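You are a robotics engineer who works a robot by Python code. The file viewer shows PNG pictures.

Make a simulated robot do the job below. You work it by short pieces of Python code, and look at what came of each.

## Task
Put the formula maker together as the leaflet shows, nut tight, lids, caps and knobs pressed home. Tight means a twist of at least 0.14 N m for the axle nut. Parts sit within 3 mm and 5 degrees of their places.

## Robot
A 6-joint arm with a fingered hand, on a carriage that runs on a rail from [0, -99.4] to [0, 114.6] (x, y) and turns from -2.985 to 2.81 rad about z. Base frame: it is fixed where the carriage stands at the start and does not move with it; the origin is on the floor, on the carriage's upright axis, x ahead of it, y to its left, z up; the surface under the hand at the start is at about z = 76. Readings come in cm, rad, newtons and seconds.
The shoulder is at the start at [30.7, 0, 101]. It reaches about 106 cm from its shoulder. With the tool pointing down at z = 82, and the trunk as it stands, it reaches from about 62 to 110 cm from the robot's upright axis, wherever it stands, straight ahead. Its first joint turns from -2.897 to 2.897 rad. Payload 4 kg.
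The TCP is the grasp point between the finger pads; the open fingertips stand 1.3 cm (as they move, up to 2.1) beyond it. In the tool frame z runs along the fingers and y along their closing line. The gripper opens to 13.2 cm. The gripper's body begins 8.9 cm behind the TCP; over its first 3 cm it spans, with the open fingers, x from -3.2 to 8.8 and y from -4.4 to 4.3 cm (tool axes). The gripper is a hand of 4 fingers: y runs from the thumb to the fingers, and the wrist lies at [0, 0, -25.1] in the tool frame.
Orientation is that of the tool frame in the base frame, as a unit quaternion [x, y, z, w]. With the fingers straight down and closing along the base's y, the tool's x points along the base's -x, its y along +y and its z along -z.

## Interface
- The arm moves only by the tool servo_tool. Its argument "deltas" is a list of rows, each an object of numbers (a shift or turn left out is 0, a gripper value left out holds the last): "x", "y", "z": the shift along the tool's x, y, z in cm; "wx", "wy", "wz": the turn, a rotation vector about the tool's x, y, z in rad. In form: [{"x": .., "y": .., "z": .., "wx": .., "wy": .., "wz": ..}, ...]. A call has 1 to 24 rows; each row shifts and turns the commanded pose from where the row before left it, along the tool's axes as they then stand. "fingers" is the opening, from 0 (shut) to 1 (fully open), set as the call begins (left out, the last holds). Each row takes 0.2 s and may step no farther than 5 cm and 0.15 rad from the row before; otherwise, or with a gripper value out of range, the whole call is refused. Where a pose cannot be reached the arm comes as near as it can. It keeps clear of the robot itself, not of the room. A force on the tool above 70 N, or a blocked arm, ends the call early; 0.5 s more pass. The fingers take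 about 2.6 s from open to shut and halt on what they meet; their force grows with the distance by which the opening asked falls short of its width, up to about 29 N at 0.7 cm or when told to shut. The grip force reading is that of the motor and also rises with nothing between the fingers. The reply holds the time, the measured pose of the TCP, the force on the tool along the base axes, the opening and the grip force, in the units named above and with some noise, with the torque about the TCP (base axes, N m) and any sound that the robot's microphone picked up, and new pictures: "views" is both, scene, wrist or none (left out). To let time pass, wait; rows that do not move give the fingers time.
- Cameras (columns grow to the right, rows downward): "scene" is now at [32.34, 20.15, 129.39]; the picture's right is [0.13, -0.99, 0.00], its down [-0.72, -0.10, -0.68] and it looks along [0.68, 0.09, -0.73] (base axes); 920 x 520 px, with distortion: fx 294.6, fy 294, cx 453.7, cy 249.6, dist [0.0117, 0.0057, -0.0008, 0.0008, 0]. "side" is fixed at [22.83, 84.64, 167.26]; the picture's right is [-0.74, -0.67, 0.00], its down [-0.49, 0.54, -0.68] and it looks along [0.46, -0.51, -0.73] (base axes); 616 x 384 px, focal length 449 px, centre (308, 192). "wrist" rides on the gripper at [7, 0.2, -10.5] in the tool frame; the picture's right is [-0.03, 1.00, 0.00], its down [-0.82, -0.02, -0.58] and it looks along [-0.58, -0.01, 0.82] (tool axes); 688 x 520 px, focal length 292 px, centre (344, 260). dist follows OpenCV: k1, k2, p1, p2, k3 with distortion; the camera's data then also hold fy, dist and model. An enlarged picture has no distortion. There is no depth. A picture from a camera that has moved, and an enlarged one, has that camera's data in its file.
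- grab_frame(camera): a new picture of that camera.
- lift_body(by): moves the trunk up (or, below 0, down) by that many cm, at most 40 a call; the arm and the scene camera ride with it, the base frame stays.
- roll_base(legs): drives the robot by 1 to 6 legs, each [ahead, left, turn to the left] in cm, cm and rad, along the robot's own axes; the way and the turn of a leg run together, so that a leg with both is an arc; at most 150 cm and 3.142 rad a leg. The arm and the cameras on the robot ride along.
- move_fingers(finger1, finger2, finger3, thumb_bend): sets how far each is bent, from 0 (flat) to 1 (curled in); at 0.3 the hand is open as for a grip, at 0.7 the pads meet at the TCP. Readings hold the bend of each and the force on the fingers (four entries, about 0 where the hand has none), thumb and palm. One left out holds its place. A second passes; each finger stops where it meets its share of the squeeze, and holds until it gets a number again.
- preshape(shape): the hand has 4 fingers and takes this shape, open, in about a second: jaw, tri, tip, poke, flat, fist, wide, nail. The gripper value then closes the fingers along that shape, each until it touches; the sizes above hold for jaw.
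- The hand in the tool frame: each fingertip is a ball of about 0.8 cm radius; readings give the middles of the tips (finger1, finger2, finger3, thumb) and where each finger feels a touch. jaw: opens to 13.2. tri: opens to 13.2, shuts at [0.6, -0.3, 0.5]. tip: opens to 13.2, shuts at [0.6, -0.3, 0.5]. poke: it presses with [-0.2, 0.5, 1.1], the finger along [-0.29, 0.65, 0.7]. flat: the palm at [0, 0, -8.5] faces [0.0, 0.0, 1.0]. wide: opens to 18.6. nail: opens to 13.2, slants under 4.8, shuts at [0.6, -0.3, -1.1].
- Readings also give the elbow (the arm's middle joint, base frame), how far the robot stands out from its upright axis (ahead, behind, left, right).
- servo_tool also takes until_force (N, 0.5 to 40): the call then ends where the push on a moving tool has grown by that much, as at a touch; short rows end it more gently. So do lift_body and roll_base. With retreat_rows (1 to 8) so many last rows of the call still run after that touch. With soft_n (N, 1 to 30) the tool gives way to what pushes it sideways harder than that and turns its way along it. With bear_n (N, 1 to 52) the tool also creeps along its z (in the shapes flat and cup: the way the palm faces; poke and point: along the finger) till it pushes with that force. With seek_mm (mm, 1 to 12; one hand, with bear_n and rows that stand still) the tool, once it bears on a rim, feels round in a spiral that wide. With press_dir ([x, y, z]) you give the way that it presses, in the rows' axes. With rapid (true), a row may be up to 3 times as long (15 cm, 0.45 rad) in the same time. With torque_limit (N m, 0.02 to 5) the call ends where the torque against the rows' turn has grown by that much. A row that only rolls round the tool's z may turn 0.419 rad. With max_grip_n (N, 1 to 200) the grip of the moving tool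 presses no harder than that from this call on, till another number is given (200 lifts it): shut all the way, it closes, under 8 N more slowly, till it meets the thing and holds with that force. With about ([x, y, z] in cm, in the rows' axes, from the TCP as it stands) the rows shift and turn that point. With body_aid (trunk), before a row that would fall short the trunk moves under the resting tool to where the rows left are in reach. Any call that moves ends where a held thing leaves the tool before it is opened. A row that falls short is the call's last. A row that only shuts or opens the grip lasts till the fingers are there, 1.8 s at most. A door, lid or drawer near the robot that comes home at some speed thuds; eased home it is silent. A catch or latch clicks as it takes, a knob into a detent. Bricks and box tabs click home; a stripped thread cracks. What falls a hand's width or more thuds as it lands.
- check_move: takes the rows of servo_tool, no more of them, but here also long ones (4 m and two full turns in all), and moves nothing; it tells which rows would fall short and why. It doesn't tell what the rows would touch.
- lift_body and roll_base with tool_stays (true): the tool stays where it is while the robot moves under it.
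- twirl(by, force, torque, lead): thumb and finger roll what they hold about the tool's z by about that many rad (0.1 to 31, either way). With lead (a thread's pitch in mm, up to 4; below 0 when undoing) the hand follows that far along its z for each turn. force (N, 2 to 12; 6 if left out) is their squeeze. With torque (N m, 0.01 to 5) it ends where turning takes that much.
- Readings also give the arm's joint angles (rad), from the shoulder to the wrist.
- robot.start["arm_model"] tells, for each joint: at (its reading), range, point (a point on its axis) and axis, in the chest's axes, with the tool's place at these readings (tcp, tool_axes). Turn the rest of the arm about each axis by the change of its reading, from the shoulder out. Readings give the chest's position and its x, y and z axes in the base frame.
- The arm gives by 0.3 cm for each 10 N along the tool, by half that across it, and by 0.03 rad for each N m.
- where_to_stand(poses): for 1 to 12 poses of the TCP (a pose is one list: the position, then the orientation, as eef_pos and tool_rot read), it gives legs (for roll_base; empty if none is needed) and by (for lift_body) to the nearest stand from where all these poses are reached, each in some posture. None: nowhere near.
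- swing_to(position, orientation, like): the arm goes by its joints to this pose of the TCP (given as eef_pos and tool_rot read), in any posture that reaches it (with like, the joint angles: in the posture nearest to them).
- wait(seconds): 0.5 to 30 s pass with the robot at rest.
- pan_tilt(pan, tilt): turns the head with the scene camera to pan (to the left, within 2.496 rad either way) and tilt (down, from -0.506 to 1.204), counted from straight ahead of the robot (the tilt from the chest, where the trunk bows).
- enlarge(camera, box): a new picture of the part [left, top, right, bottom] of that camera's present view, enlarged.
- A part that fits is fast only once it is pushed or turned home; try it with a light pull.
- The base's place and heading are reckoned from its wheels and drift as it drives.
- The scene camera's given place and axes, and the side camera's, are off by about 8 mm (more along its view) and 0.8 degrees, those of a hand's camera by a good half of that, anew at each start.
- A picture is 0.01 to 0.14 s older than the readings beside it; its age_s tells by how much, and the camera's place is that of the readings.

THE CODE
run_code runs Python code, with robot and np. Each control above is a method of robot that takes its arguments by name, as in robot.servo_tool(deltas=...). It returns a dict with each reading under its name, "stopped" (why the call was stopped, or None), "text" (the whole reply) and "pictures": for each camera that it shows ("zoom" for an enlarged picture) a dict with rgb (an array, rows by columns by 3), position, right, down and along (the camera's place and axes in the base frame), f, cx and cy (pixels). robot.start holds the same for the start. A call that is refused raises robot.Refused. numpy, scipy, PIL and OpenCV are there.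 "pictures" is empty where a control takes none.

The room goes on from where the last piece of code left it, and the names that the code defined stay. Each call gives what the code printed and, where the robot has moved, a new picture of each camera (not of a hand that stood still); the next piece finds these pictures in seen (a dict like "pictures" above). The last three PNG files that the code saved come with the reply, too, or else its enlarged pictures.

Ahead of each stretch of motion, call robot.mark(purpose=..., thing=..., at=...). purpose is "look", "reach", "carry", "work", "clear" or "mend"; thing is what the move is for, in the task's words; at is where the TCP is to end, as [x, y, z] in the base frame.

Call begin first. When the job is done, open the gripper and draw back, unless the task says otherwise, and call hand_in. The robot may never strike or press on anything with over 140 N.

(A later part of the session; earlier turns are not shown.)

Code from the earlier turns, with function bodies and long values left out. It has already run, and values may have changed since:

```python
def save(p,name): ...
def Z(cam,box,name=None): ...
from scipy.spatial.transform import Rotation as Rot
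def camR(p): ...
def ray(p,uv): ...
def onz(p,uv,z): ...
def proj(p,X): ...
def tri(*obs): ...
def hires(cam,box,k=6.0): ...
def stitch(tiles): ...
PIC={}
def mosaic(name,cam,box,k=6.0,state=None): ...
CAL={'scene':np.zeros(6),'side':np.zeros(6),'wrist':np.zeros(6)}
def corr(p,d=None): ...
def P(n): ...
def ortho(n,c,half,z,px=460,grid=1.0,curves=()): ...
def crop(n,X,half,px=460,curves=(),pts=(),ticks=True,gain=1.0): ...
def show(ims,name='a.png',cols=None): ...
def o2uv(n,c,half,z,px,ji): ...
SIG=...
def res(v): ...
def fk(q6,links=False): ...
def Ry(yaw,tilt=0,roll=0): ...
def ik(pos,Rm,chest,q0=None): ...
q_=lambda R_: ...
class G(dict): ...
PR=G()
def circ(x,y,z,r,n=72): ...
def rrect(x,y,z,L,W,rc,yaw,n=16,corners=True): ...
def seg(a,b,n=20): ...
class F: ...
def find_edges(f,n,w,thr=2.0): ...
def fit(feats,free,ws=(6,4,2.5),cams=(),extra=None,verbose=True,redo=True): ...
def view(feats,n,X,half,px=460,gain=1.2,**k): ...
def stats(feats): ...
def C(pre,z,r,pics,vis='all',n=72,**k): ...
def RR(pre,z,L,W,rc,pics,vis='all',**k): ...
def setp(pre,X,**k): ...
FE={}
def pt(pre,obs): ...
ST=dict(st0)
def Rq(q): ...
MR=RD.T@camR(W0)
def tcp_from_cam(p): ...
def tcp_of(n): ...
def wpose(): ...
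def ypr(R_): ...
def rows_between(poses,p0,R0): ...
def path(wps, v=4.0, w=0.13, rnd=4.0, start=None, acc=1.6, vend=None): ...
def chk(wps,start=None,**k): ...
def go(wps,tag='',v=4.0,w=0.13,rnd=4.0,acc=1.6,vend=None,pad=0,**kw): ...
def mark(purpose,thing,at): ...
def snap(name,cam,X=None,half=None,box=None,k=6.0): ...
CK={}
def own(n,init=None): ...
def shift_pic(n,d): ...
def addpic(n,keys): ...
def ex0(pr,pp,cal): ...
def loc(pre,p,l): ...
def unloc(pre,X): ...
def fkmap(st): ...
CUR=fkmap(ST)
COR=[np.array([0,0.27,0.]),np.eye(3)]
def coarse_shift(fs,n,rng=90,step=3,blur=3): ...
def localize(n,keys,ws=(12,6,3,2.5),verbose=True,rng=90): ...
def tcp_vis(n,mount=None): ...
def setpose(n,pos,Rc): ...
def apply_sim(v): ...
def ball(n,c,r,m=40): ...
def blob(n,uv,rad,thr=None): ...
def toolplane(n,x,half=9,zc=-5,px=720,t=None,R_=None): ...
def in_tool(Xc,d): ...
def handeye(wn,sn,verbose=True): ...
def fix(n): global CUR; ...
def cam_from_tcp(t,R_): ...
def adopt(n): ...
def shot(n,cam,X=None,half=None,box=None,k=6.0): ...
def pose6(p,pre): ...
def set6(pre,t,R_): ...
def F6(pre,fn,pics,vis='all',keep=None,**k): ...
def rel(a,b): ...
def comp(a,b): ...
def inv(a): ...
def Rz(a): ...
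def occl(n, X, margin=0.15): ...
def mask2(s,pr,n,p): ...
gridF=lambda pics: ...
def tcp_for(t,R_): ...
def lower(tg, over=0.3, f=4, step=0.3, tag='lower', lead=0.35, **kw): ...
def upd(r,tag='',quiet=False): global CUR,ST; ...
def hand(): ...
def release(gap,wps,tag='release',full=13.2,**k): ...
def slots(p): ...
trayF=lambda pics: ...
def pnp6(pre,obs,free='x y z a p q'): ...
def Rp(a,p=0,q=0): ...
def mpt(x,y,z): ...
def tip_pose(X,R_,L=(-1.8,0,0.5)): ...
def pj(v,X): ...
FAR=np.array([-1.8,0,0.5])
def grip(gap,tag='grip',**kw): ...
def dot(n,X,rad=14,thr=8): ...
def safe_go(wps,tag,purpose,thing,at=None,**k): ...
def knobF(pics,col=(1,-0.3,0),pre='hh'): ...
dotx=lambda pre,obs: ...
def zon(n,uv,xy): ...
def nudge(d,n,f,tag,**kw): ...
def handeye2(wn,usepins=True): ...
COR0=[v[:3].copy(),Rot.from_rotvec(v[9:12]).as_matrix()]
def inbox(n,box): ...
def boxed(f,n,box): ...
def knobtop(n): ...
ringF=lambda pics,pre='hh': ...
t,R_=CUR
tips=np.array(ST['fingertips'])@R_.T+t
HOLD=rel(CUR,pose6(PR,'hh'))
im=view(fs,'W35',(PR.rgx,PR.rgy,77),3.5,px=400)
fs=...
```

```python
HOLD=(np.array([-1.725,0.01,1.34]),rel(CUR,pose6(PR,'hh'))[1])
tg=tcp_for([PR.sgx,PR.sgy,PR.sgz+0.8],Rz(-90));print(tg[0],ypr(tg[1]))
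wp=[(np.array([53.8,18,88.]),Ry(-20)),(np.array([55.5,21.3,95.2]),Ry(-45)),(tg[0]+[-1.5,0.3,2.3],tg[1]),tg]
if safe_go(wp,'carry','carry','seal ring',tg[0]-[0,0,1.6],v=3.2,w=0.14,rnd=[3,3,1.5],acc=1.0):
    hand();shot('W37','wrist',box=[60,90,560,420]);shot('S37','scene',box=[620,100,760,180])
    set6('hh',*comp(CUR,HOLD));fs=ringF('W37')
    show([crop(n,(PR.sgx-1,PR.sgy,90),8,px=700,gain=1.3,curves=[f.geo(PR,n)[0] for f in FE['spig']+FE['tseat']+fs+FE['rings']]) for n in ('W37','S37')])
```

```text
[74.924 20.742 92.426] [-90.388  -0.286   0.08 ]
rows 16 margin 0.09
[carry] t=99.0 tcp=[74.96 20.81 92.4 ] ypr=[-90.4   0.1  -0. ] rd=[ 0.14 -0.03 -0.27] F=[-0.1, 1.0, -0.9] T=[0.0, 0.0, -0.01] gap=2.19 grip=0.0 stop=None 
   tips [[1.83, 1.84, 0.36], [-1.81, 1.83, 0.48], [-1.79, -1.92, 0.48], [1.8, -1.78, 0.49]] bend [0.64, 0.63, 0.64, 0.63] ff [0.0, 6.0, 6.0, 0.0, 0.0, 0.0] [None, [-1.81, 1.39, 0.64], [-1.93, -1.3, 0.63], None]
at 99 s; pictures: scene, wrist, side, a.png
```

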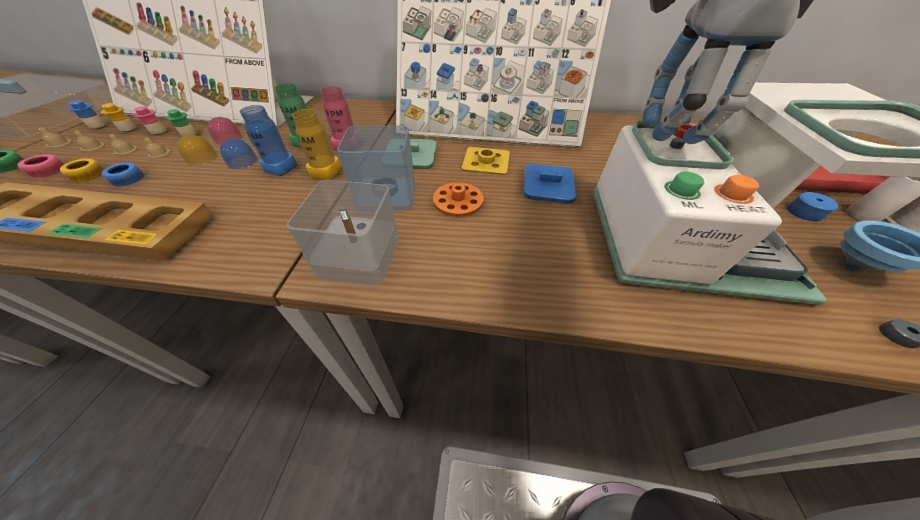

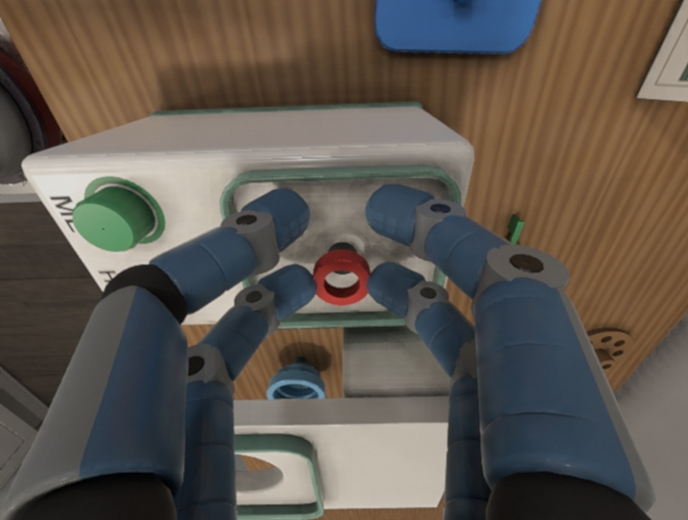

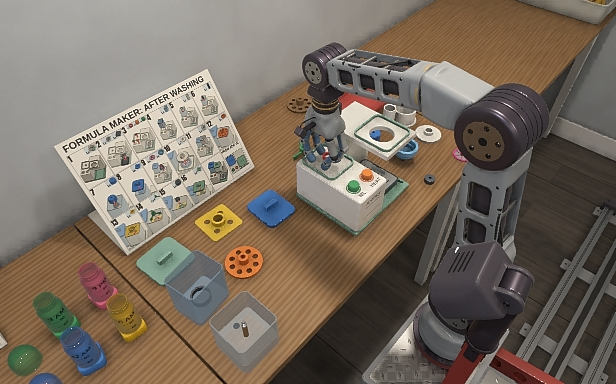

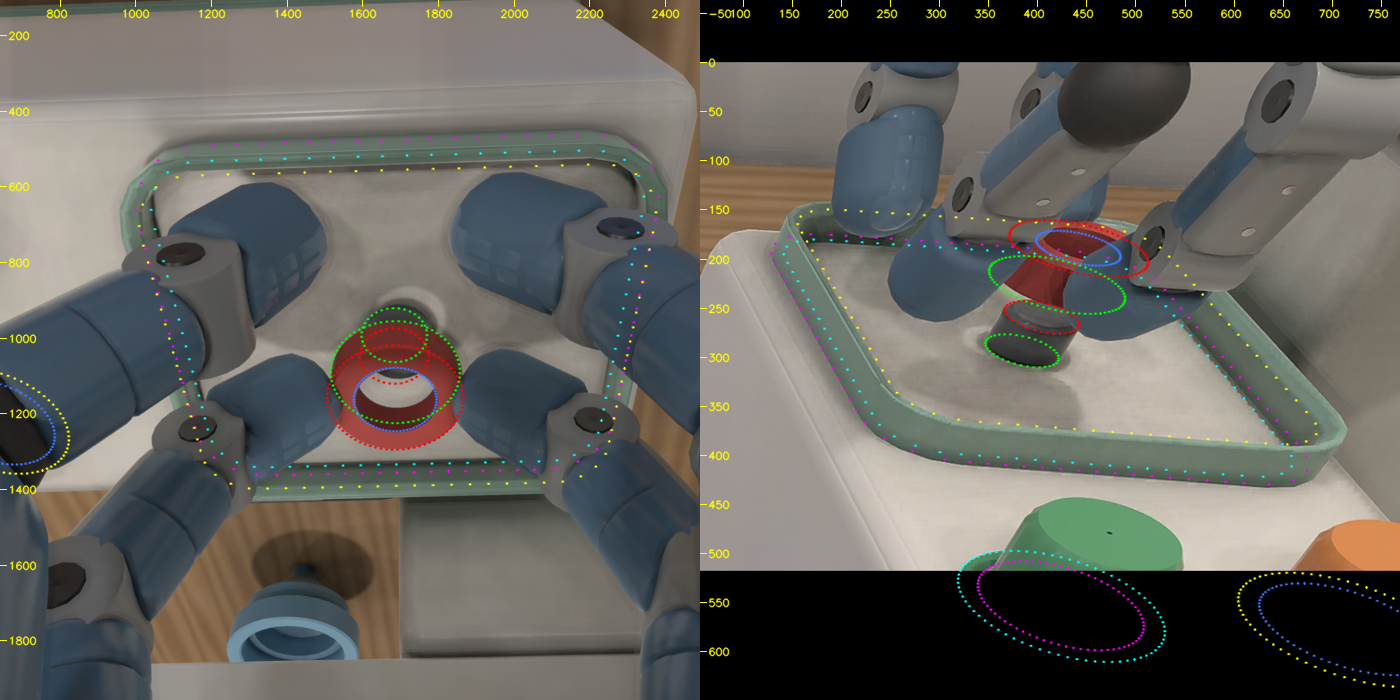

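```python
PR['tsx'],PR['tsy']=PR.sgx,PR.sgy
for n in ('S1','S2','W28','W22'): addpic(n,['tseat'])
PIC['W22']['occ']=True
fit(FE['tseat'],'tsx tsy tsz tsL tsW tsrc tsa tsLi tsWi',ws=(10,5,3));stats(FE['tseat'])
fn=addpic('W37',['tseat',('spig',(1,))])+[C('ML','MLz','MLr','W37',pol=(1,1,1),keep=lambda X:(X[:,1]>22)|(X[:,0]>65.3))]
fit(fn,[],ws=(20,10,5,3),cams=('W37',));stats(fn);fix('W37')
set6('hh',*comp(CUR,HOLD));fs=ringF('W37');PIC['S37']['occ']=False
fs2=[boxed(fs[2],'S37',(368,200,422,260)),boxed(fs[1],'S37',(415,150,470,180))]
fit(fs,'hhx hhy hhp hhq',ws=(10,5,3));stats(fs);print(rel(CUR,pose6(PR,'hh'))[0])
fit(fs+fs2,'hhx hhy hhz hhp hhq',ws=(5,3));stats(fs+fs2);HOLD=rel(CUR,pose6(PR,'hh'));print(HOLD[0],PR.sgx,PR.sgy)
show([view(fs+fn,'W37',(PR.sgx,PR.sgy,90),7,px=600,gain=1.3),crop('S37',(PR.sgx,PR.sgy,90.5),3,px=600,gain=1.3,curves=[f.geo(PR,'S37')[0] for f in FE['spig']+fs])])
```

```text
tsx=74.92(0.01) tsy=19.09(0.01) tsz=90.22(0.01) tsL=10.78(0.02) tsW=9.19(0.02) tsrc=1.73(0.02) tsa=-0.02(0.09) tsLi=10.17(0.01) tsWi=8.58(0.01)
0 S0:56/0.3 D0:40/1.3 S1:39/0.2 S2:37/0.4 W28:6/0.8 W22:43/0.5 | 1 S0:22/0.1 D0:39/0.1 S1:37/0.1 S2:38/0.3 W28:12/0.3 W22:13/0.2 | 2 S0:23/0.2 D0:38/0.2 S1:37/0.3 S2:35/1.3 W28:12/1.7 W22:15/0.1 | 

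W37 [-0.085  0.063 -0.062 -0.001  0.001 -0.001] [0.022 0.018 0.013 0.001 0.001 0.001]
0 W37:9/0.5 | 1 W37:18/0.5 | 2 W37:17/0.5 | 3 W37:15/1.3 | 4 W37:44/0.3 | 
fix W37 tcp [74.89  20.787 92.498] [-90.34    0.017   0.013] cor [-0.29   0.027  0.448] [-1.587 -0.613  1.283]
hhx=74.92(0.01) hhy=19.04(0.00) hhp=0.55(0.30) hhq=-0.05(0.53)
0 W37:58/0.5 | 1 W37:15/0.8 | 2 W37:26/0.4 | 
[-1.744  0.04   1.34 ]
hhx=74.92(0.01) hhy=19.04(0.01) hhz=91.16(0.01) hhp=0.42(0.29) hhq=0.17(0.47)
0 W37:59/0.3 | 1 W37:15/1.0 | 2 W37:26/0.5 | 3 S37:10/0.6 | 4 S37:6/1.5 | 
[-1.742  0.043  1.335] 74.92461714279409 19.009991373299897
at 99 s; pictures: a.png
```

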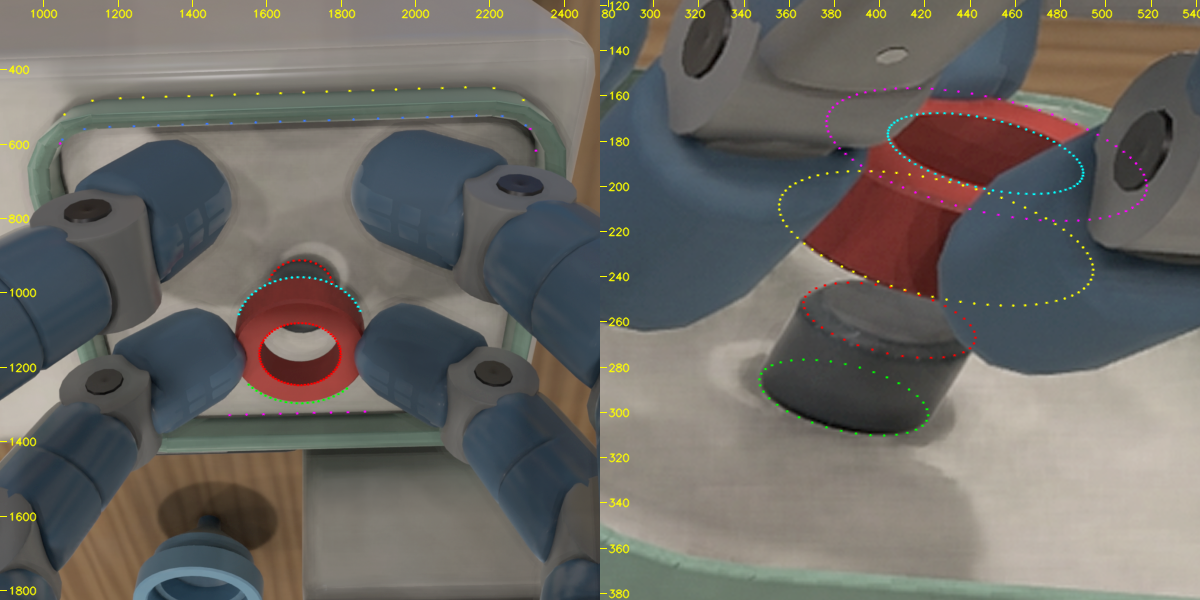

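```python
tg=tcp_for([PR.sgx,PR.sgy+0.01,PR.MLz],Rp(-90.34,0.2,0.1));print(tg[0],ypr(tg[1]))
mark('carry','seal ring',tg[0])
lower(tg,over=0.35,f=4,step=0.2,lead=0.2);hand()
shot('W38','wrist',box=[60,130,500,360]);shot('S38','scene',box=[620,100,760,180]);PIC['S38']['occ']=False
fn=addpic('W38',['tseat'])+[C('ML','MLz','MLr','W38',pol=(1,1,1),keep=lambda X:(X[:,1]>22)|(X[:,0]>65.3))];fit(fn,[],ws=(10,5,3),cams=('W38',));fix('W38')
set6('hh',[PR.sgx,PR.sgy,PR.MLz+0.05],Rz(-90));fs=ringF('W38')
show([view(fs,'W38',(PR.sgx,PR.sgy,90),3.5,px=600,gain=1.3),crop('S38',(PR.sgx,PR.sgy,90),3,px=600,gain=1.3,curves=[f.geo(PR,'S38')[0] for f in fs])])
```

```text
[74.905 20.767 90.791] [-90.727  -0.205  -0.052]
[lower] t=101.6 tcp=[74.83 20.79 90.93] ypr=[-90.4  -0.5  -0. ] rd=[ 0.29  0.05 -0.44] F=[0.3, -2.6, 1.5] T=[0.01, 0.02, -0.02] gap=1.92 grip=0.0 stop=stopped in row 10: the force on the tool changed by as much as was asked; the commanded pose now lies on the row's line, as far along as the tool got 
   tips [[1.83, 1.84, 0.36], [-1.8, 1.88, 0.69], [-1.79, -1.92, 0.48], [1.78, -1.76, 0.58]] bend [0.64, 0.63, 0.63, 0.65] ff [1.2, 7.7, 7.1, 0.1, 1.1, 0.1] [[2.53, 1.81, 0.79], [-1.84, 1.35, 0.74], [-1.89, -1.38, 0.68], [2.47, -1.82, 0.8]]

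W38 [ 0.101 -0.007  0.02  -0.     0.001 -0.   ] [0.024 0.016 0.012 0.001 0.001 0.001]
fix W38 tcp [74.941 20.776 90.91 ] [-90.35   -0.491   0.01 ] cor [-0.182  0.014  0.43 ] [-1.959 -1.074  1.637]
at 102 s; pictures: scene, wrist, side, a.png
```

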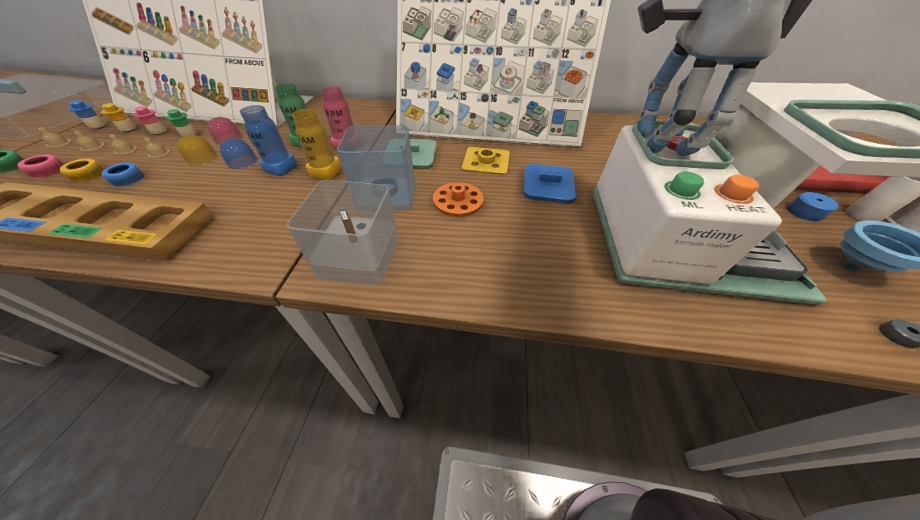

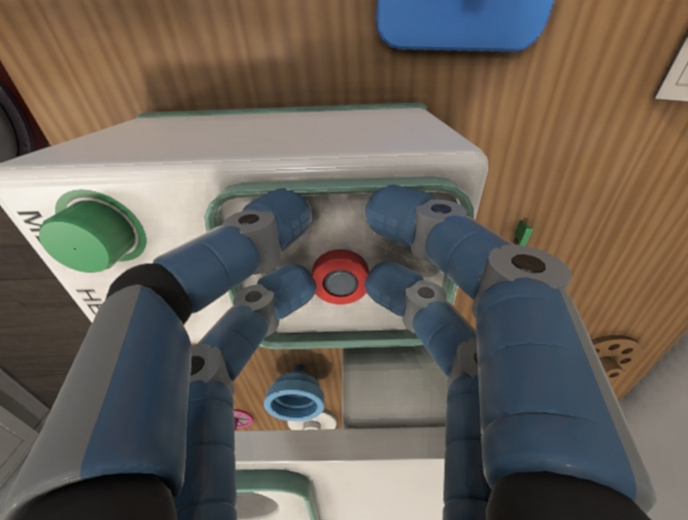

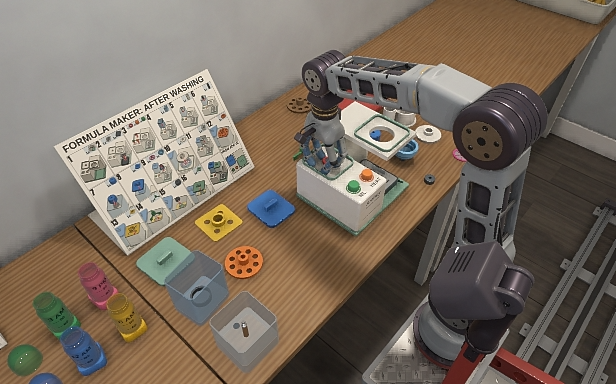

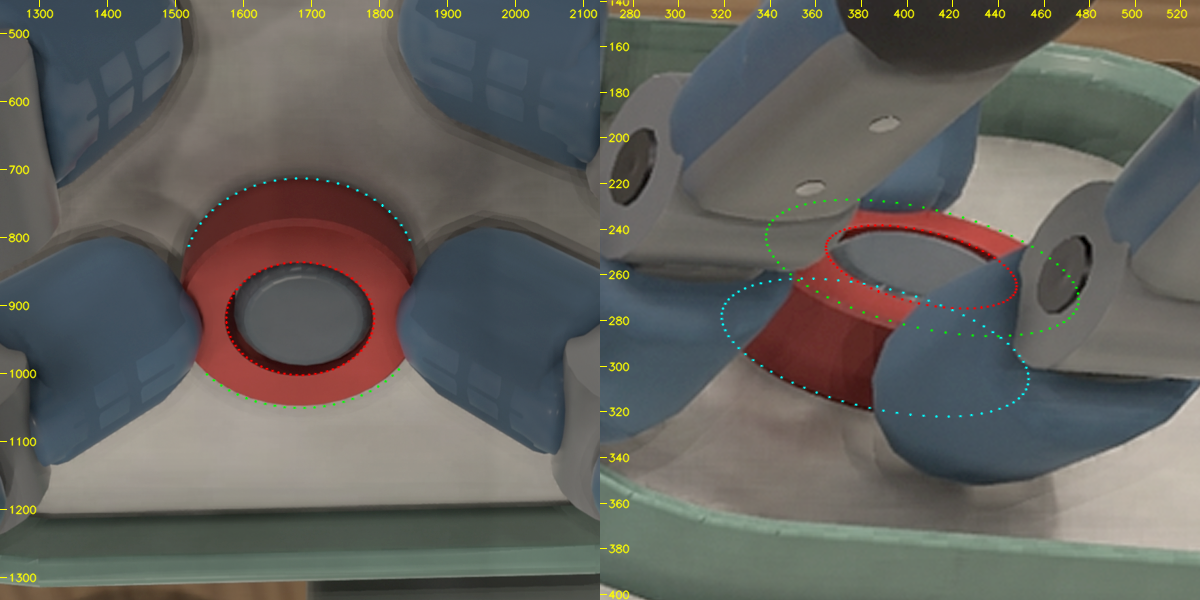

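```python
mark('clear','seal ring',CUR[0]+[0,0,24])
release(3.5,[(CUR[0]+[0,-0.05,2.0],None)],v=1.2,acc=0.8,vend=1.0)
shot('W39','wrist',box=[270,180,420,320]);fs=ringF('W39');set6('hh',[PR.sgx,PR.sgy,PR.MLz],Rz(-90));im=view(fs,'W39',(PR.sgx,PR.sgy,90),3.5,px=500,gain=1.3)
upd(robot.lift_body(by=22),'trunk');print(ST['chest position'])
upd(robot.preshape(shape='jaw'),'jaw')
mark('look','formula maker',CUR[0])
upd(robot.pan_tilt(pan=-0.33,tilt=0.76),'head')
shot('S40','scene',box=[130,170,860,440]);shot('W40','wrist',box=[60,0,640,420])
show([im])
```

```text
[release] t=103.3 tcp=[74.98 20.78 92.91] ypr=[-90.3  -0.5   0. ] rd=[ 0.18 -0.03 -0.23] F=[-0.2, -0.1, 0.4] T=[0.01, -0.05, -0.01] gap=3.40 grip=0.0 stop=None 
[trunk] t=106.5 tcp=[ 74.97  20.71 114.88] ypr=[-90.3  -0.5   0.1] rd=[ 0.14  0.04 -0.37] F=[-0.4, 0.2, -1.2] T=[0.02, 0.0, 0.0] gap=3.41 grip=0.0 stop=None 
[30.18, 23.92, 102.94]
[jaw] t=107.5 tcp=[ 74.97  20.71 114.88] ypr=[-90.3  -0.5   0.1] rd=[ 0.13  0.03 -0.33] F=[0.1, 0.4, 0.1] T=[0.0, 0.03, -0.03] gap=12.50 grip=0.0 stop=None 
[head] t=108.9 tcp=[ 74.97  20.71 114.88] ypr=[-90.3  -0.5   0.1] rd=[ 0.13  0.03 -0.32] F=[-0.3, 0.1, 0.2] T=[-0.01, 0.0, -0.02] gap=13.14 grip=0.0 stop=None
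at 109 s; pictures: scene, wrist, side, a.png
```

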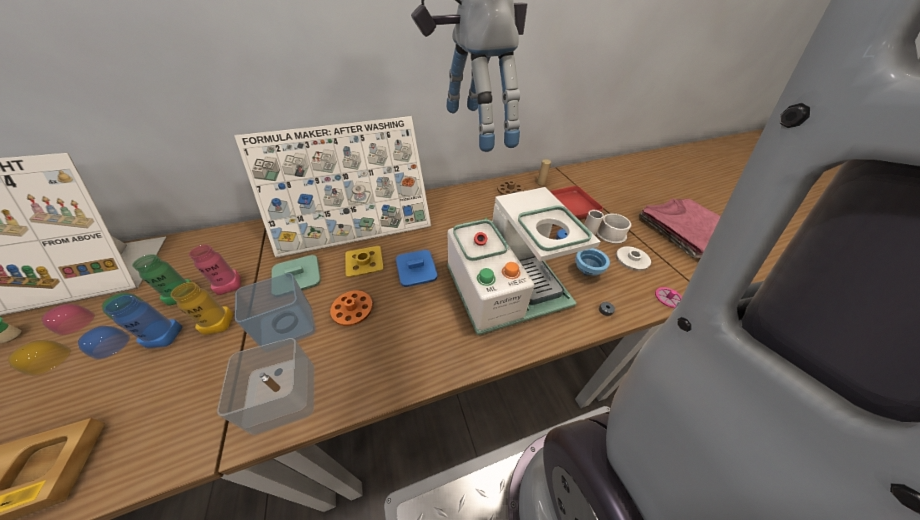

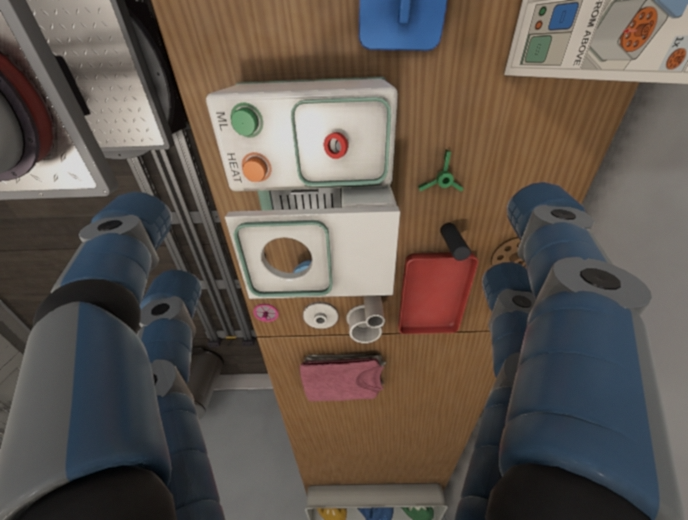

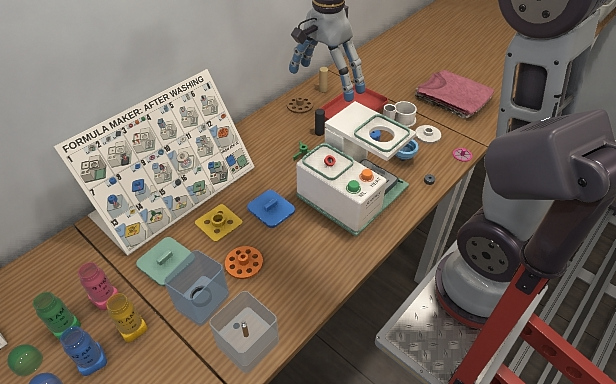

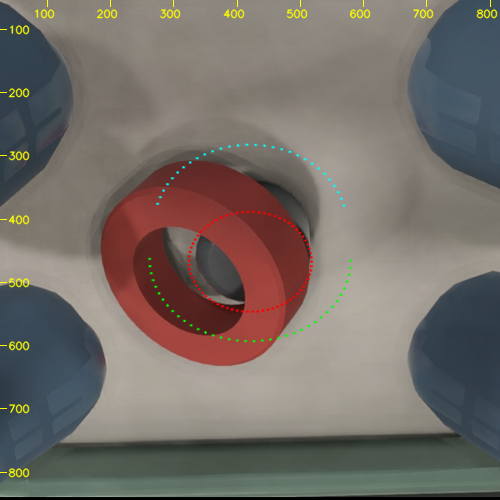

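```python
SIG['S40']=np.array([1,1,1,.02,.02,.02]);PIC['S40']['occ']=False;PIC['W40']['occ']=False
f1=localize('S40',['hole',('cover',(0,1)),'wheel','yellow',('nut',(0,)),('funnel',(0,)),'mesh','cont',('sleeve',(0,))],ws=(10,5,3,2.5))
CAL['scene_b']=np.r_[camR(PIC['S40']['given']).T@(P('S40')['position']-PIC['S40']['given']['position']),Rot.from_matrix(camR(PIC['S40']['given']).T@camR(P('S40'))).as_rotvec()];CK['scene']='scene_b';print(CAL['scene_b'],CAL['scene'])
f2=localize('W40',['hole',('cover',(0,)),'tseat',('sleeve',(0,)),('mesh',(0,))],ws=(10,5,3,2.5));fix('W40')
shot('D40','side',box=[300,135,400,200])
show([crop(n,(PR.sgx,PR.sgy,90.3),2.6,px=500,gain=1.3,curves=[f.geo(PR,n)[0] for f in FE['spig']]) for n in ('W40','S40','D40')])
```

```text
coarse 2.277455218136634 -3 3

S40 [ 0.086 -0.035  0.025  0.001  0.    -0.   ] [0.032 0.031 0.01  0.001 0.    0.   ]
0 S40:33/0.7 | 1 S40:36/0.2 | 2 S40:72/0.2 | 3 S40:34/0.2 | 4 S40:36/0.1 | 5 S40:36/0.1 | 6 S40:23/0.5 | 7 S40:72/0.2 | 8 S40:80/0.1 | 9 S40:36/0.2 | 10 S40:72/0.1 | 11 S40:27/0.2 | 12 S40:29/0.1 | 13 S40:41/0.2 | 14 S40:39/0.2 | 15 S40:72/0.4 | 
[ 0.724 -0.753  0.09  -0.011 -0.003 -0.006] [ 0.638 -0.718  0.065 -0.012 -0.003 -0.006]
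coarse 2.2179119398423617 3 0

W40 [-0.053  0.061 -0.093  0.001 -0.     0.002] [0.023 0.019 0.026 0.    0.001 0.001]
0 W40:31/0.3 | 1 W40:35/0.3 | 2 W40:72/0.2 | 3 W40:37/0.6 | 4 W40:0/0.0 | 5 W40:15/2.4 | 6 W40:72/0.4 | 7 W40:36/0.3 | 
fix W40 tcp [ 74.917  20.726 114.987] [-90.398  -0.446   0.131] cor [-0.236  0.032  0.533] [-0.923 -2.203  0.078]
at 109 s; pictures: a.png
```

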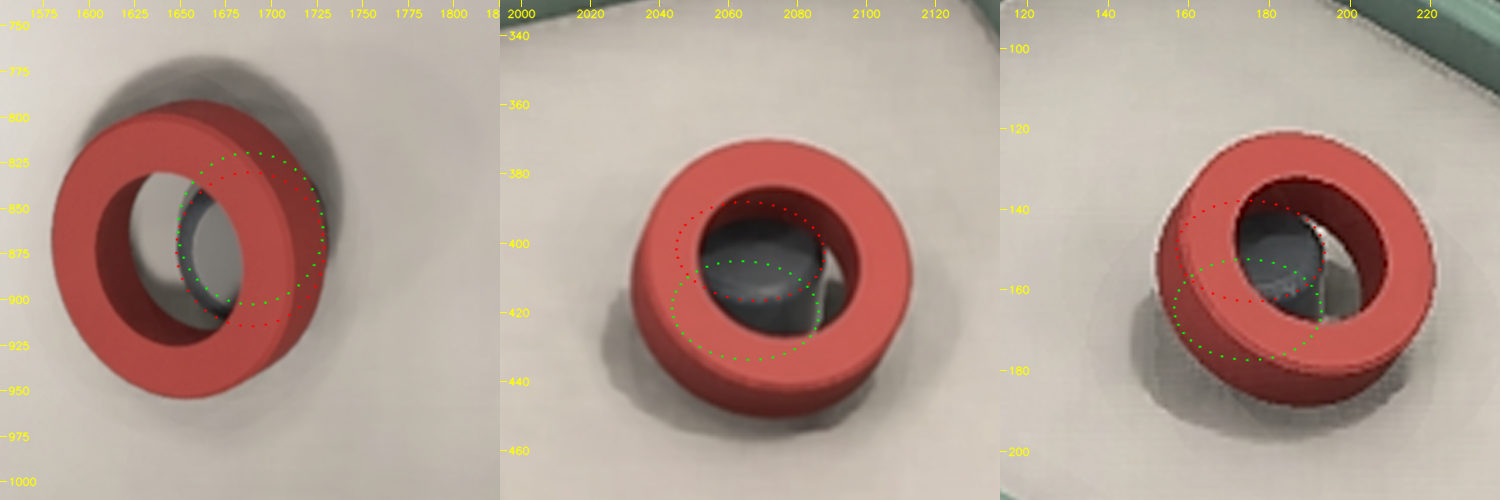

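```python
set6('hh',[PR.sgx-0.35,PR.sgy-0.1,PR.MLz+0.55],Rp(20,-22,0))
obs=[('W40',(1644,877)),('S40',(2074.5,405.5)),('D40',(190.5,150))]
X,e=tri(*[(P(n),uv) for n,uv in obs]);print(X,e)
t,R_=pose6(PR,'hh');set6('hh',X-R_@[0,0,0.82],R_)
fs=[F6('hh',lambda p:circ(0,0,p.rgz-p.rgb,p.rgri),'W40 S40 D40'),F6('hh',lambda p:circ(0,0,p.rgz-p.rgb,p.rgro),'W40 S40 D40','far',pol=(0,1,1)),F6('hh',lambda p:circ(0,0,0,p.rgro),'W40 S40 D40','near',pol=(0,1,1))]
PIC['D40']['occ']=False
fit(fs,'hhx hhy hhz hhp hhq',ws=(8,5,3,2));stats(fs);t,R_=pose6(PR,'hh');nrm=R_[:,2];print('centre',t-[PR.sgx,PR.sgy,PR.MLz],'normal',nrm,'tilt',np.degrees(np.arccos(nrm[2])),'uphill az',np.degrees(np.arctan2(-nrm[1],-nrm[0])))
u=np.array([-nrm[0],-nrm[1],0]);u/=np.linalg.norm(u);e1=u-nrm*(u@nrm);e1/=np.linalg.norm(e1);c=np.array([PR.sgx,PR.sgy,PR.MLz])
for nm,L in (('low bottom outer',-1.39*e1),('low top outer',-1.39*e1+0.82*nrm),('low bottom inner',-0.84*e1),('high bottom inner',0.84*e1),('high bottom outer',1.39*e1)):
    X=t+L-c;print(nm,round(X@u,2),round(X@np.cross([0,0,1],u),2),round(X[2],2))
show([view(fs,n,(PR.sgx,PR.sgy,90.3),2.6,px=400,gain=1.3) for n in ('W40','S40','D40')])
```

```text
[74.082 19.089 90.88 ] [0.03, 0.01, 0.02]
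hhx=74.46(0.01) hhy=19.06(0.01) hhz=90.10(0.01) hhp=-23.96(0.65) hhq=-9.68(0.69)
0 W40:72/0.3 S40:72/0.1 D40:72/0.2 | 1 W40:35/0.5 S40:34/0.1 D40:34/0.2 | 2 W40:28/0.2 S40:32/0.1 D40:34/0.1 | 
centre [-0.468  0.046  0.636] normal [-0.434  0.021  0.901] tilt 25.730542010761084 uphill az -2.7913207811428613
low bottom outer -1.72 0.02 0.03
low top outer -2.08 0.02 0.77
low bottom inner -1.23 0.02 0.27
high bottom inner 0.29 0.02 1.0
high bottom outer 0.78 0.02 1.24
at 109 s; pictures: a.png
```

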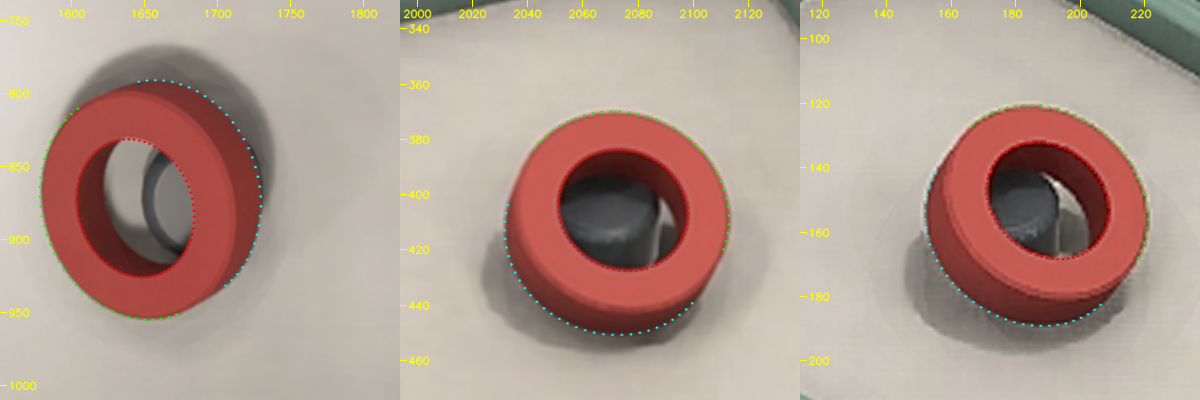

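```python
COR[0]=np.array([-0.22,0.02,0.45]);upd(dict(ST),'x',True)
g=tip_pose([PR.sgx+0.13,PR.sgy+0.04,PR.MLz+0.93],Ry(-90,8),FAR);print(g[0])
if safe_go([(g[0]+[0,0,9],g[1]),(g[0]+[0,0,2.2],g[1])],'mend','mend','seal ring',g[0],v=3.2,acc=1.2,fingers=5.0/13.2):
    hand();shot('W41','wrist',box=[40,110,520,360])
    fn=addpic('W41',['tseat'])+[C('ML','MLz','MLr','W41',pol=(1,1,1),keep=lambda X:(X[:,1]>22)|(X[:,0]>65.3))]+[F(f.fn,['W41'],f.vis,pol=f.pol) for f in fs];fit(fn,[],ws=(18,10,5,3),cams=('W41',));stats(fn);fix('W41')
    show([view(fn,'W41',(PR.sgx-2,PR.sgy,90),9,px=600,gain=1.3)])
```

```text
[75.055 20.763 91.138]
rows 10 margin 0.50
[mend] t=111.3 tcp=[74.84 20.9  93.42] ypr=[-90.3   8.   -0.1] rd=[ 0.23 -0.03 -0.43] F=[-0.2, -0.7, -0.2] T=[0.02, 0.01, -0.02] gap=4.91 grip=0.1 stop=None 
   tips [[1.82, 3.2, 0.43], [-1.82, 3.26, 0.52], [-1.81, -3.32, 0.5], [1.93, -3.36, 0.48]] bend [0.55, 0.55, 0.55, 0.55] ff [0.1, 0.0, 0.0, 0.0, 0.0, 0.1] 

W41 [ 0.011  0.008  0.019 -0.001  0.001  0.   ] [0.018 0.018 0.012 0.001 0.001 0.001]
0 W41:19/0.5 | 1 W41:1/3.3 | 2 W41:16/1.1 | 3 W41:27/0.2 | 4 W41:72/0.7 | 5 W41:38/1.3 | 6 W41:26/0.4 | 
fix W41 tcp [74.862 20.881 93.411] [-90.243   7.962  -0.078] cor [-0.201 -0.003  0.44 ] [-1.587 -2.936  0.205]
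at 111 s; pictures: scene, wrist, side, a.png
```

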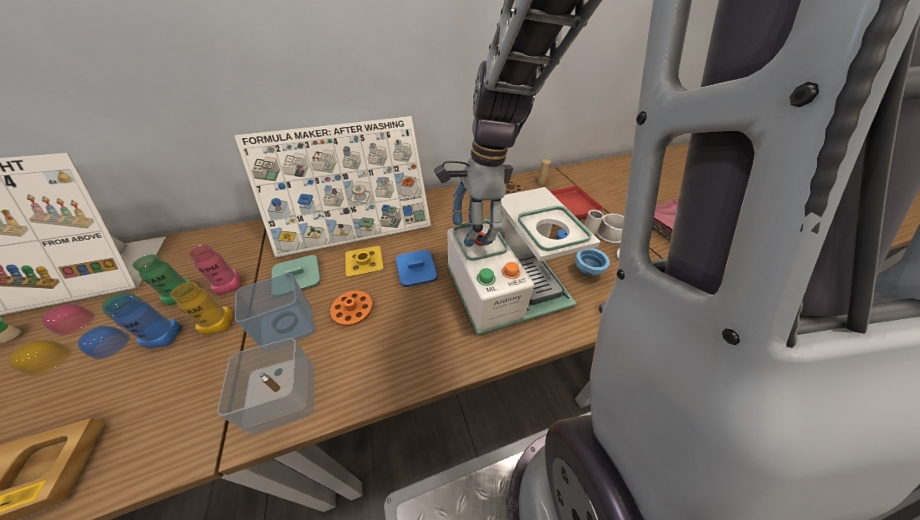

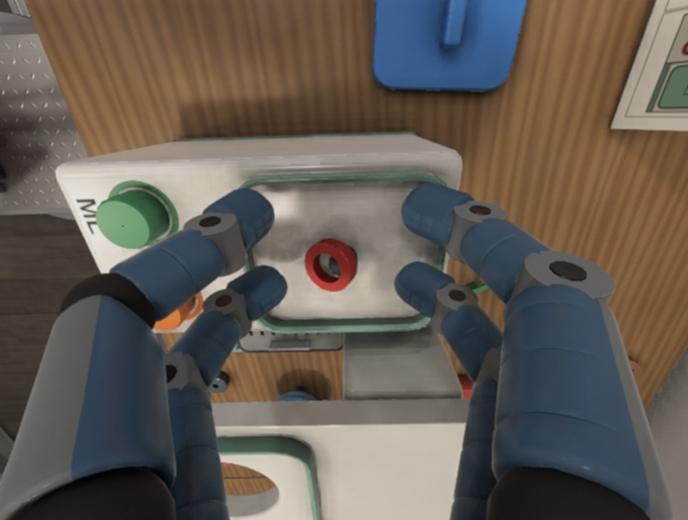

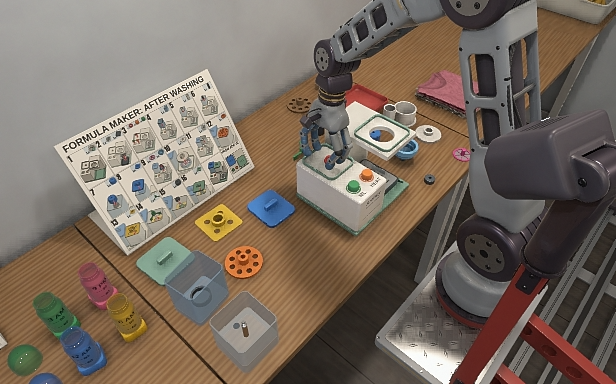

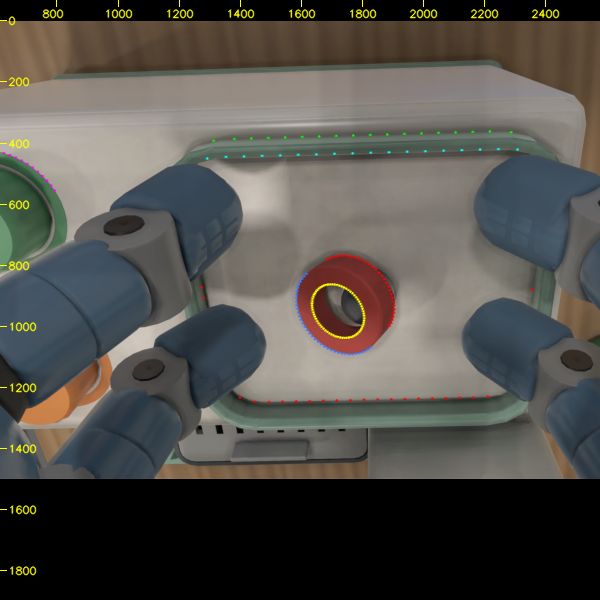

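```python
g=tip_pose([PR.sgx,PR.sgy+0.04,PR.MLz+0.95],Ry(-90.2,8),FAR)
mark('mend','seal ring',g[0]+[0.7,0,0])
r=lower(g,over=0,f=2.5,step=0.35,lead=0.35)
if not r['stopped']:
    p0,R0=CUR
    poses=[(p0,R0)]+[(p0+[0.1*(i+1),0,0],R0) for i in range(6)]
    upd(robot.servo_tool(deltas=[{'x':0.0}]+rows_between(poses[1:],*CUR),fingers=4.1/13.2,until_force=2.0),'nudge');hand()
shot('W42','wrist',box=[250,200,440,340]);shot('S42','scene',box=[440,210,520,270])
print('pusher',CUR[0]+CUR[1]@np.array(ST['fingertips'][2])-[PR.sgx,PR.sgy,PR.MLz])
show([crop(n,(PR.sgx,PR.sgy,90.3),3.5,px=500,gain=1.3,curves=[f.geo(PR,n)[0] for f in FE['spig']]) for n in ('W42','S42')])
```

```text
[lower] t=113.5 tcp=[75.16 20.8  91.16] ypr=[-90.3   8.   -0. ] rd=[ 0.1  -0.02 -0.32] F=[-0.4, -1.7, 0.8] T=[-0.02, 0.01, -0.01] gap=4.99 grip=0.1 stop=stopped in row 7: the force on the tool changed by as much as was asked; the commanded pose now lies on the row's line, as far along as the tool got 
pusher [-3.088  0.082  0.95 ]
at 114 s; pictures: scene, wrist, side, a.png
```

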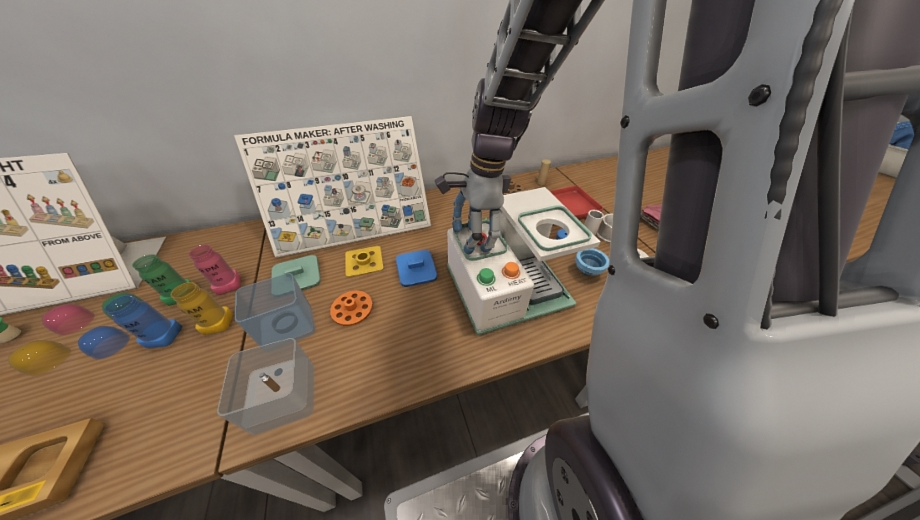

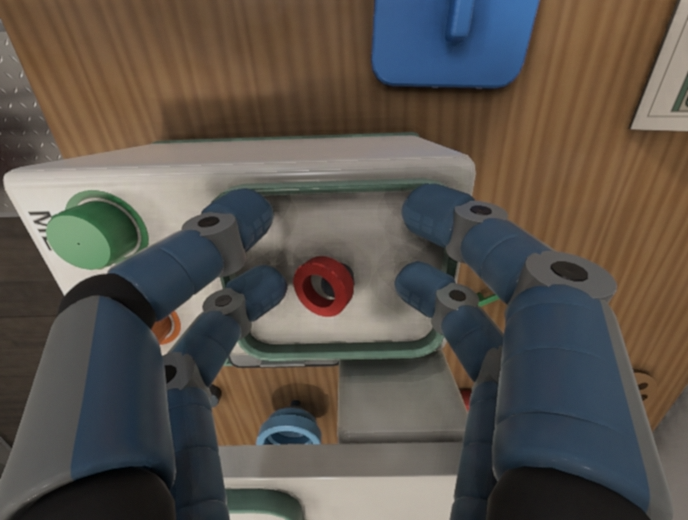

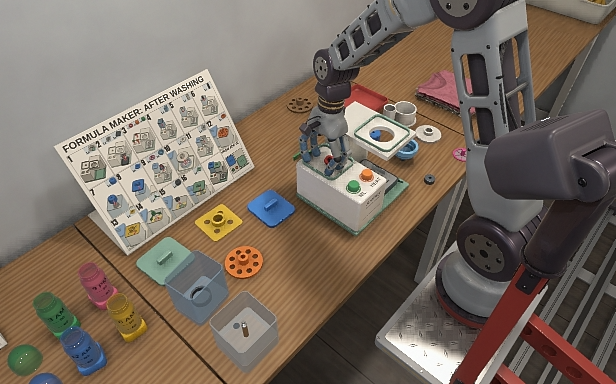

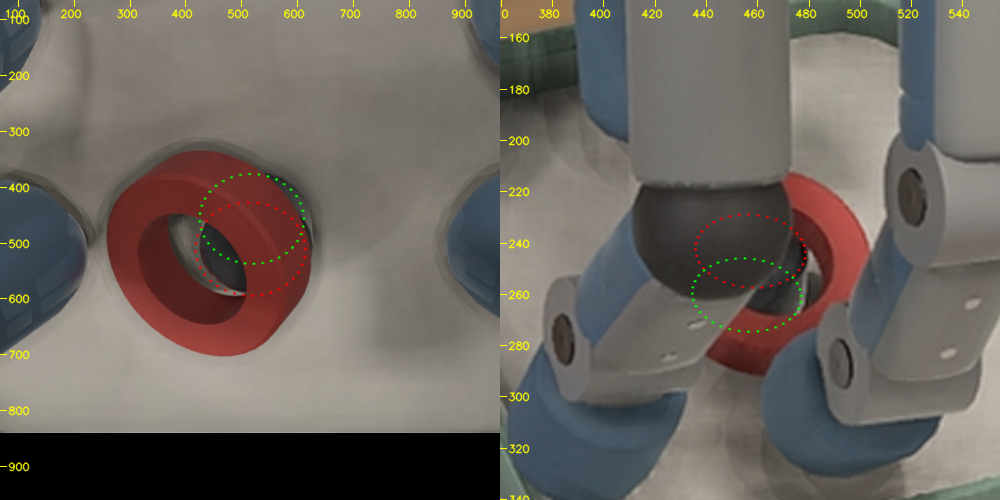

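```python
upd(robot.servo_tool(deltas=[{'x':0.0}],fingers=3.55/13.2,max_grip_n=5),'nudge');hand()
shot('W43','wrist',box=[250,200,440,340]);shot('S43','scene',box=[440,210,520,270])
print('pusher',CUR[0]+CUR[1]@np.array(ST['fingertips'][2])-[PR.sgx,PR.sgy,PR.MLz])
show([crop(n,(PR.sgx,PR.sgy,90.3),3.5,px=500,gain=1.3,curves=[f.geo(PR,n)[0] for f in FE['spig']]) for n in ('W43','S43')])
```

```text
[nudge] t=114.3 tcp=[75.16 20.8  91.16] ypr=[-90.2   8.   -0. ] rd=[ 0.1   0.   -0.33] F=[-0.2, -0.4, 0.5] T=[0.01, 0.02, -0.04] gap=3.77 grip=3.7 stop=None mean force: [0.18, -0.69, 1.3]
   tips [[1.81, 2.6, 0.53], [-1.81, 2.53, 0.45], [-1.77, -2.52, 0.5], [1.87, -2.57, 0.49]] bend [0.59, 0.6, 0.6, 0.58] ff [0.4, 0.0, 0.1, 0.1, 0.0, 0.0] 
pusher [-2.287  0.122  0.955]
at 114 s; pictures: scene, wrist, side, a.png
```

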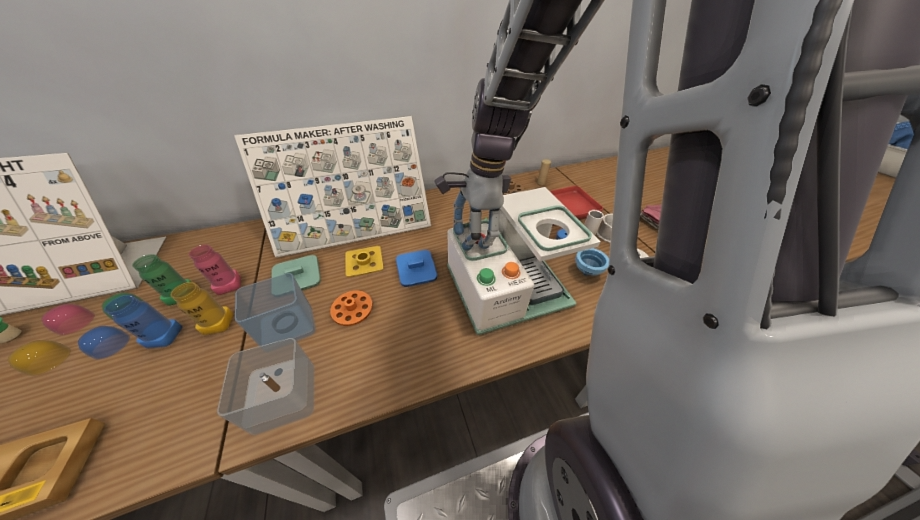

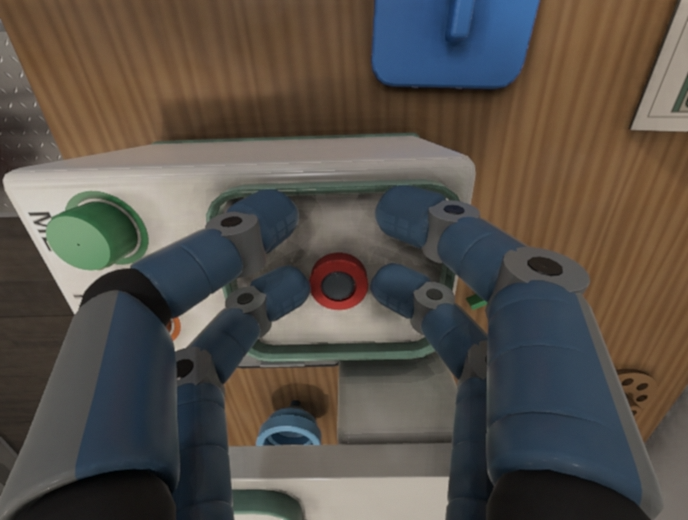

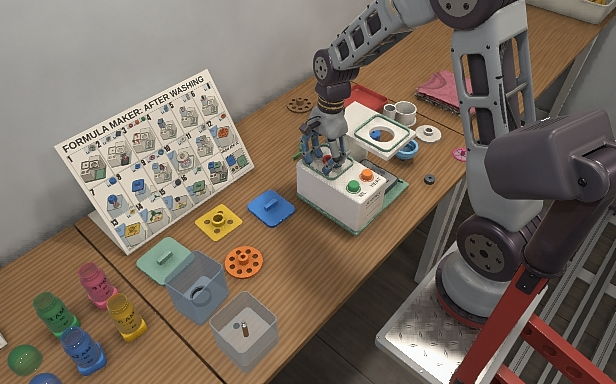

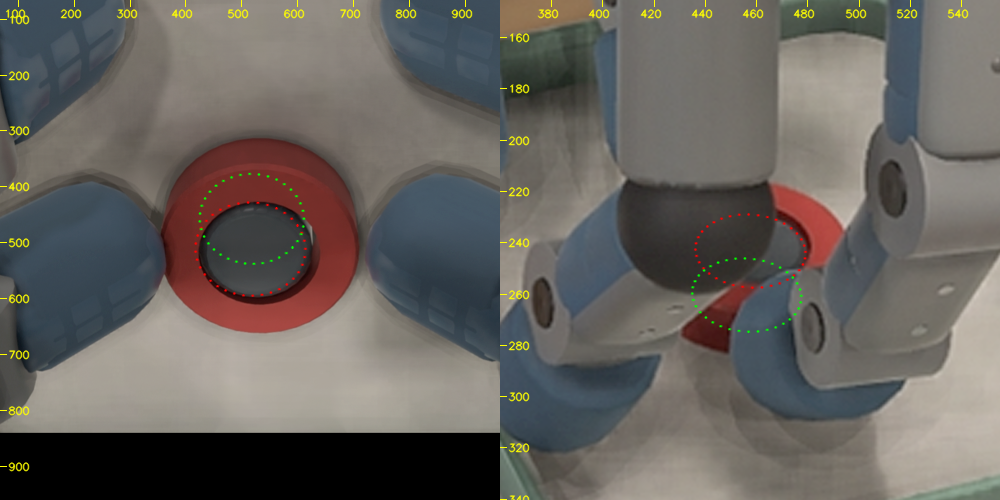

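```python
mark('clear','seal ring',CUR[0]+[0,0,3])
upd(robot.servo_tool(deltas=[{'x':0.0}],fingers=4.4/13.2),'open');hand()
go([(CUR[0]+[0,0.1,3.5],None)],'up',v=2,acc=1.0,vend=1.4)
shot('W44','wrist',box=[250,170,440,320]);fs=ringF('W44');set6('hh',[PR.sgx,PR.sgy,PR.MLz],Rz(-90));fit(fs,'hhx hhy hhp hhq',ws=(15,8,4,3));im=view(fs,'W44',(PR.sgx,PR.sgy,90),3.5,px=400,gain=1.3)
TP='S0 S1 S40 D0'
FE['tank']=[RR('ta','taz','taL','taW','tarc',TP,'near',pol=(-1,-1,-1)),RR('ta','taz','taL','taW','tarc',TP,'far',pol=(1,0,-1),keep=lambda X:(X[:,1]<61)&(X[:,0]<78.5)),RR('ta','taz',lambda p:p.taL-2*p.taw,lambda p:p.taW-2*p.taw,lambda p:p.tarc-p.taw,TP,pol=(1,1,1)),RR('ta','tz','taL','taW','tarc',TP,'near',pol=(1,0,-1),keep=lambda X:X[:,1]<63)]
PR.update(taw=0.24,taL=8.3,taW=9.95)
fit(FE['tank'],'tax tay taz taL taW tarc taa taw',ws=(5,3,2));stats(FE['tank'])
show([im]+[view(FE['tank'],n,(75,62,82),9.5,px=400) for n in ('S1','S40','D0')])
```

```text
[open] t=115.3 tcp=[75.16 20.8  91.16] ypr=[-90.4   8.   -0. ] rd=[ 0.11 -0.01 -0.32] F=[-0.1, -0.7, 0.8] T=[0.02, 0.0, -0.04] gap=4.51 grip=0.1 stop=None mean force: [-0.02, -0.11, 0.5]
   tips [[1.79, 2.96, 0.51], [-1.78, 2.9, 0.45], [-1.84, -2.97, 0.55], [1.87, -3.09, 0.47]] bend [0.57, 0.57, 0.56, 0.56] ff [0.7, 0.0, 0.0, 0.0, 0.0, 0.0] [[2.29, 3.02, 1.41], None, None, None]
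[up] t=116.3 tcp=[75.11 20.78 94.69] ypr=[-90.3   7.9   0. ] rd=[ 0.13  0.03 -0.39] F=[-0.7, 0.3, 0.5] T=[0.01, 0.0, -0.01] gap=4.51 grip=0.1 stop=None 
hhx=75.06(0.01) hhy=18.97(0.01) hhp=1.82(0.40) hhq=0.44(0.60)
tax=74.97(0.01) tay=61.82(0.01) taz=87.63(0.01) taL=8.57(0.02) taW=10.05(0.01) tarc=1.28(0.03) taa=8.78(0.11) taw=0.27(0.01)
0 S0:39/1.0 S1:39/0.7 S40:39/0.9 D0:39/0.5 | 1 S0:0/0.0 S1:0/0.0 S40:0/0.0 D0:16/0.9 | 2 S0:80/0.4 S1:80/0.2 S40:80/0.1 D0:72/0.6 | 3 S0:33/0.6 S1:26/0.4 S40:26/0.4 D0:14/0.4 |
at 116 s; pictures: scene, wrist, side, a.png
```

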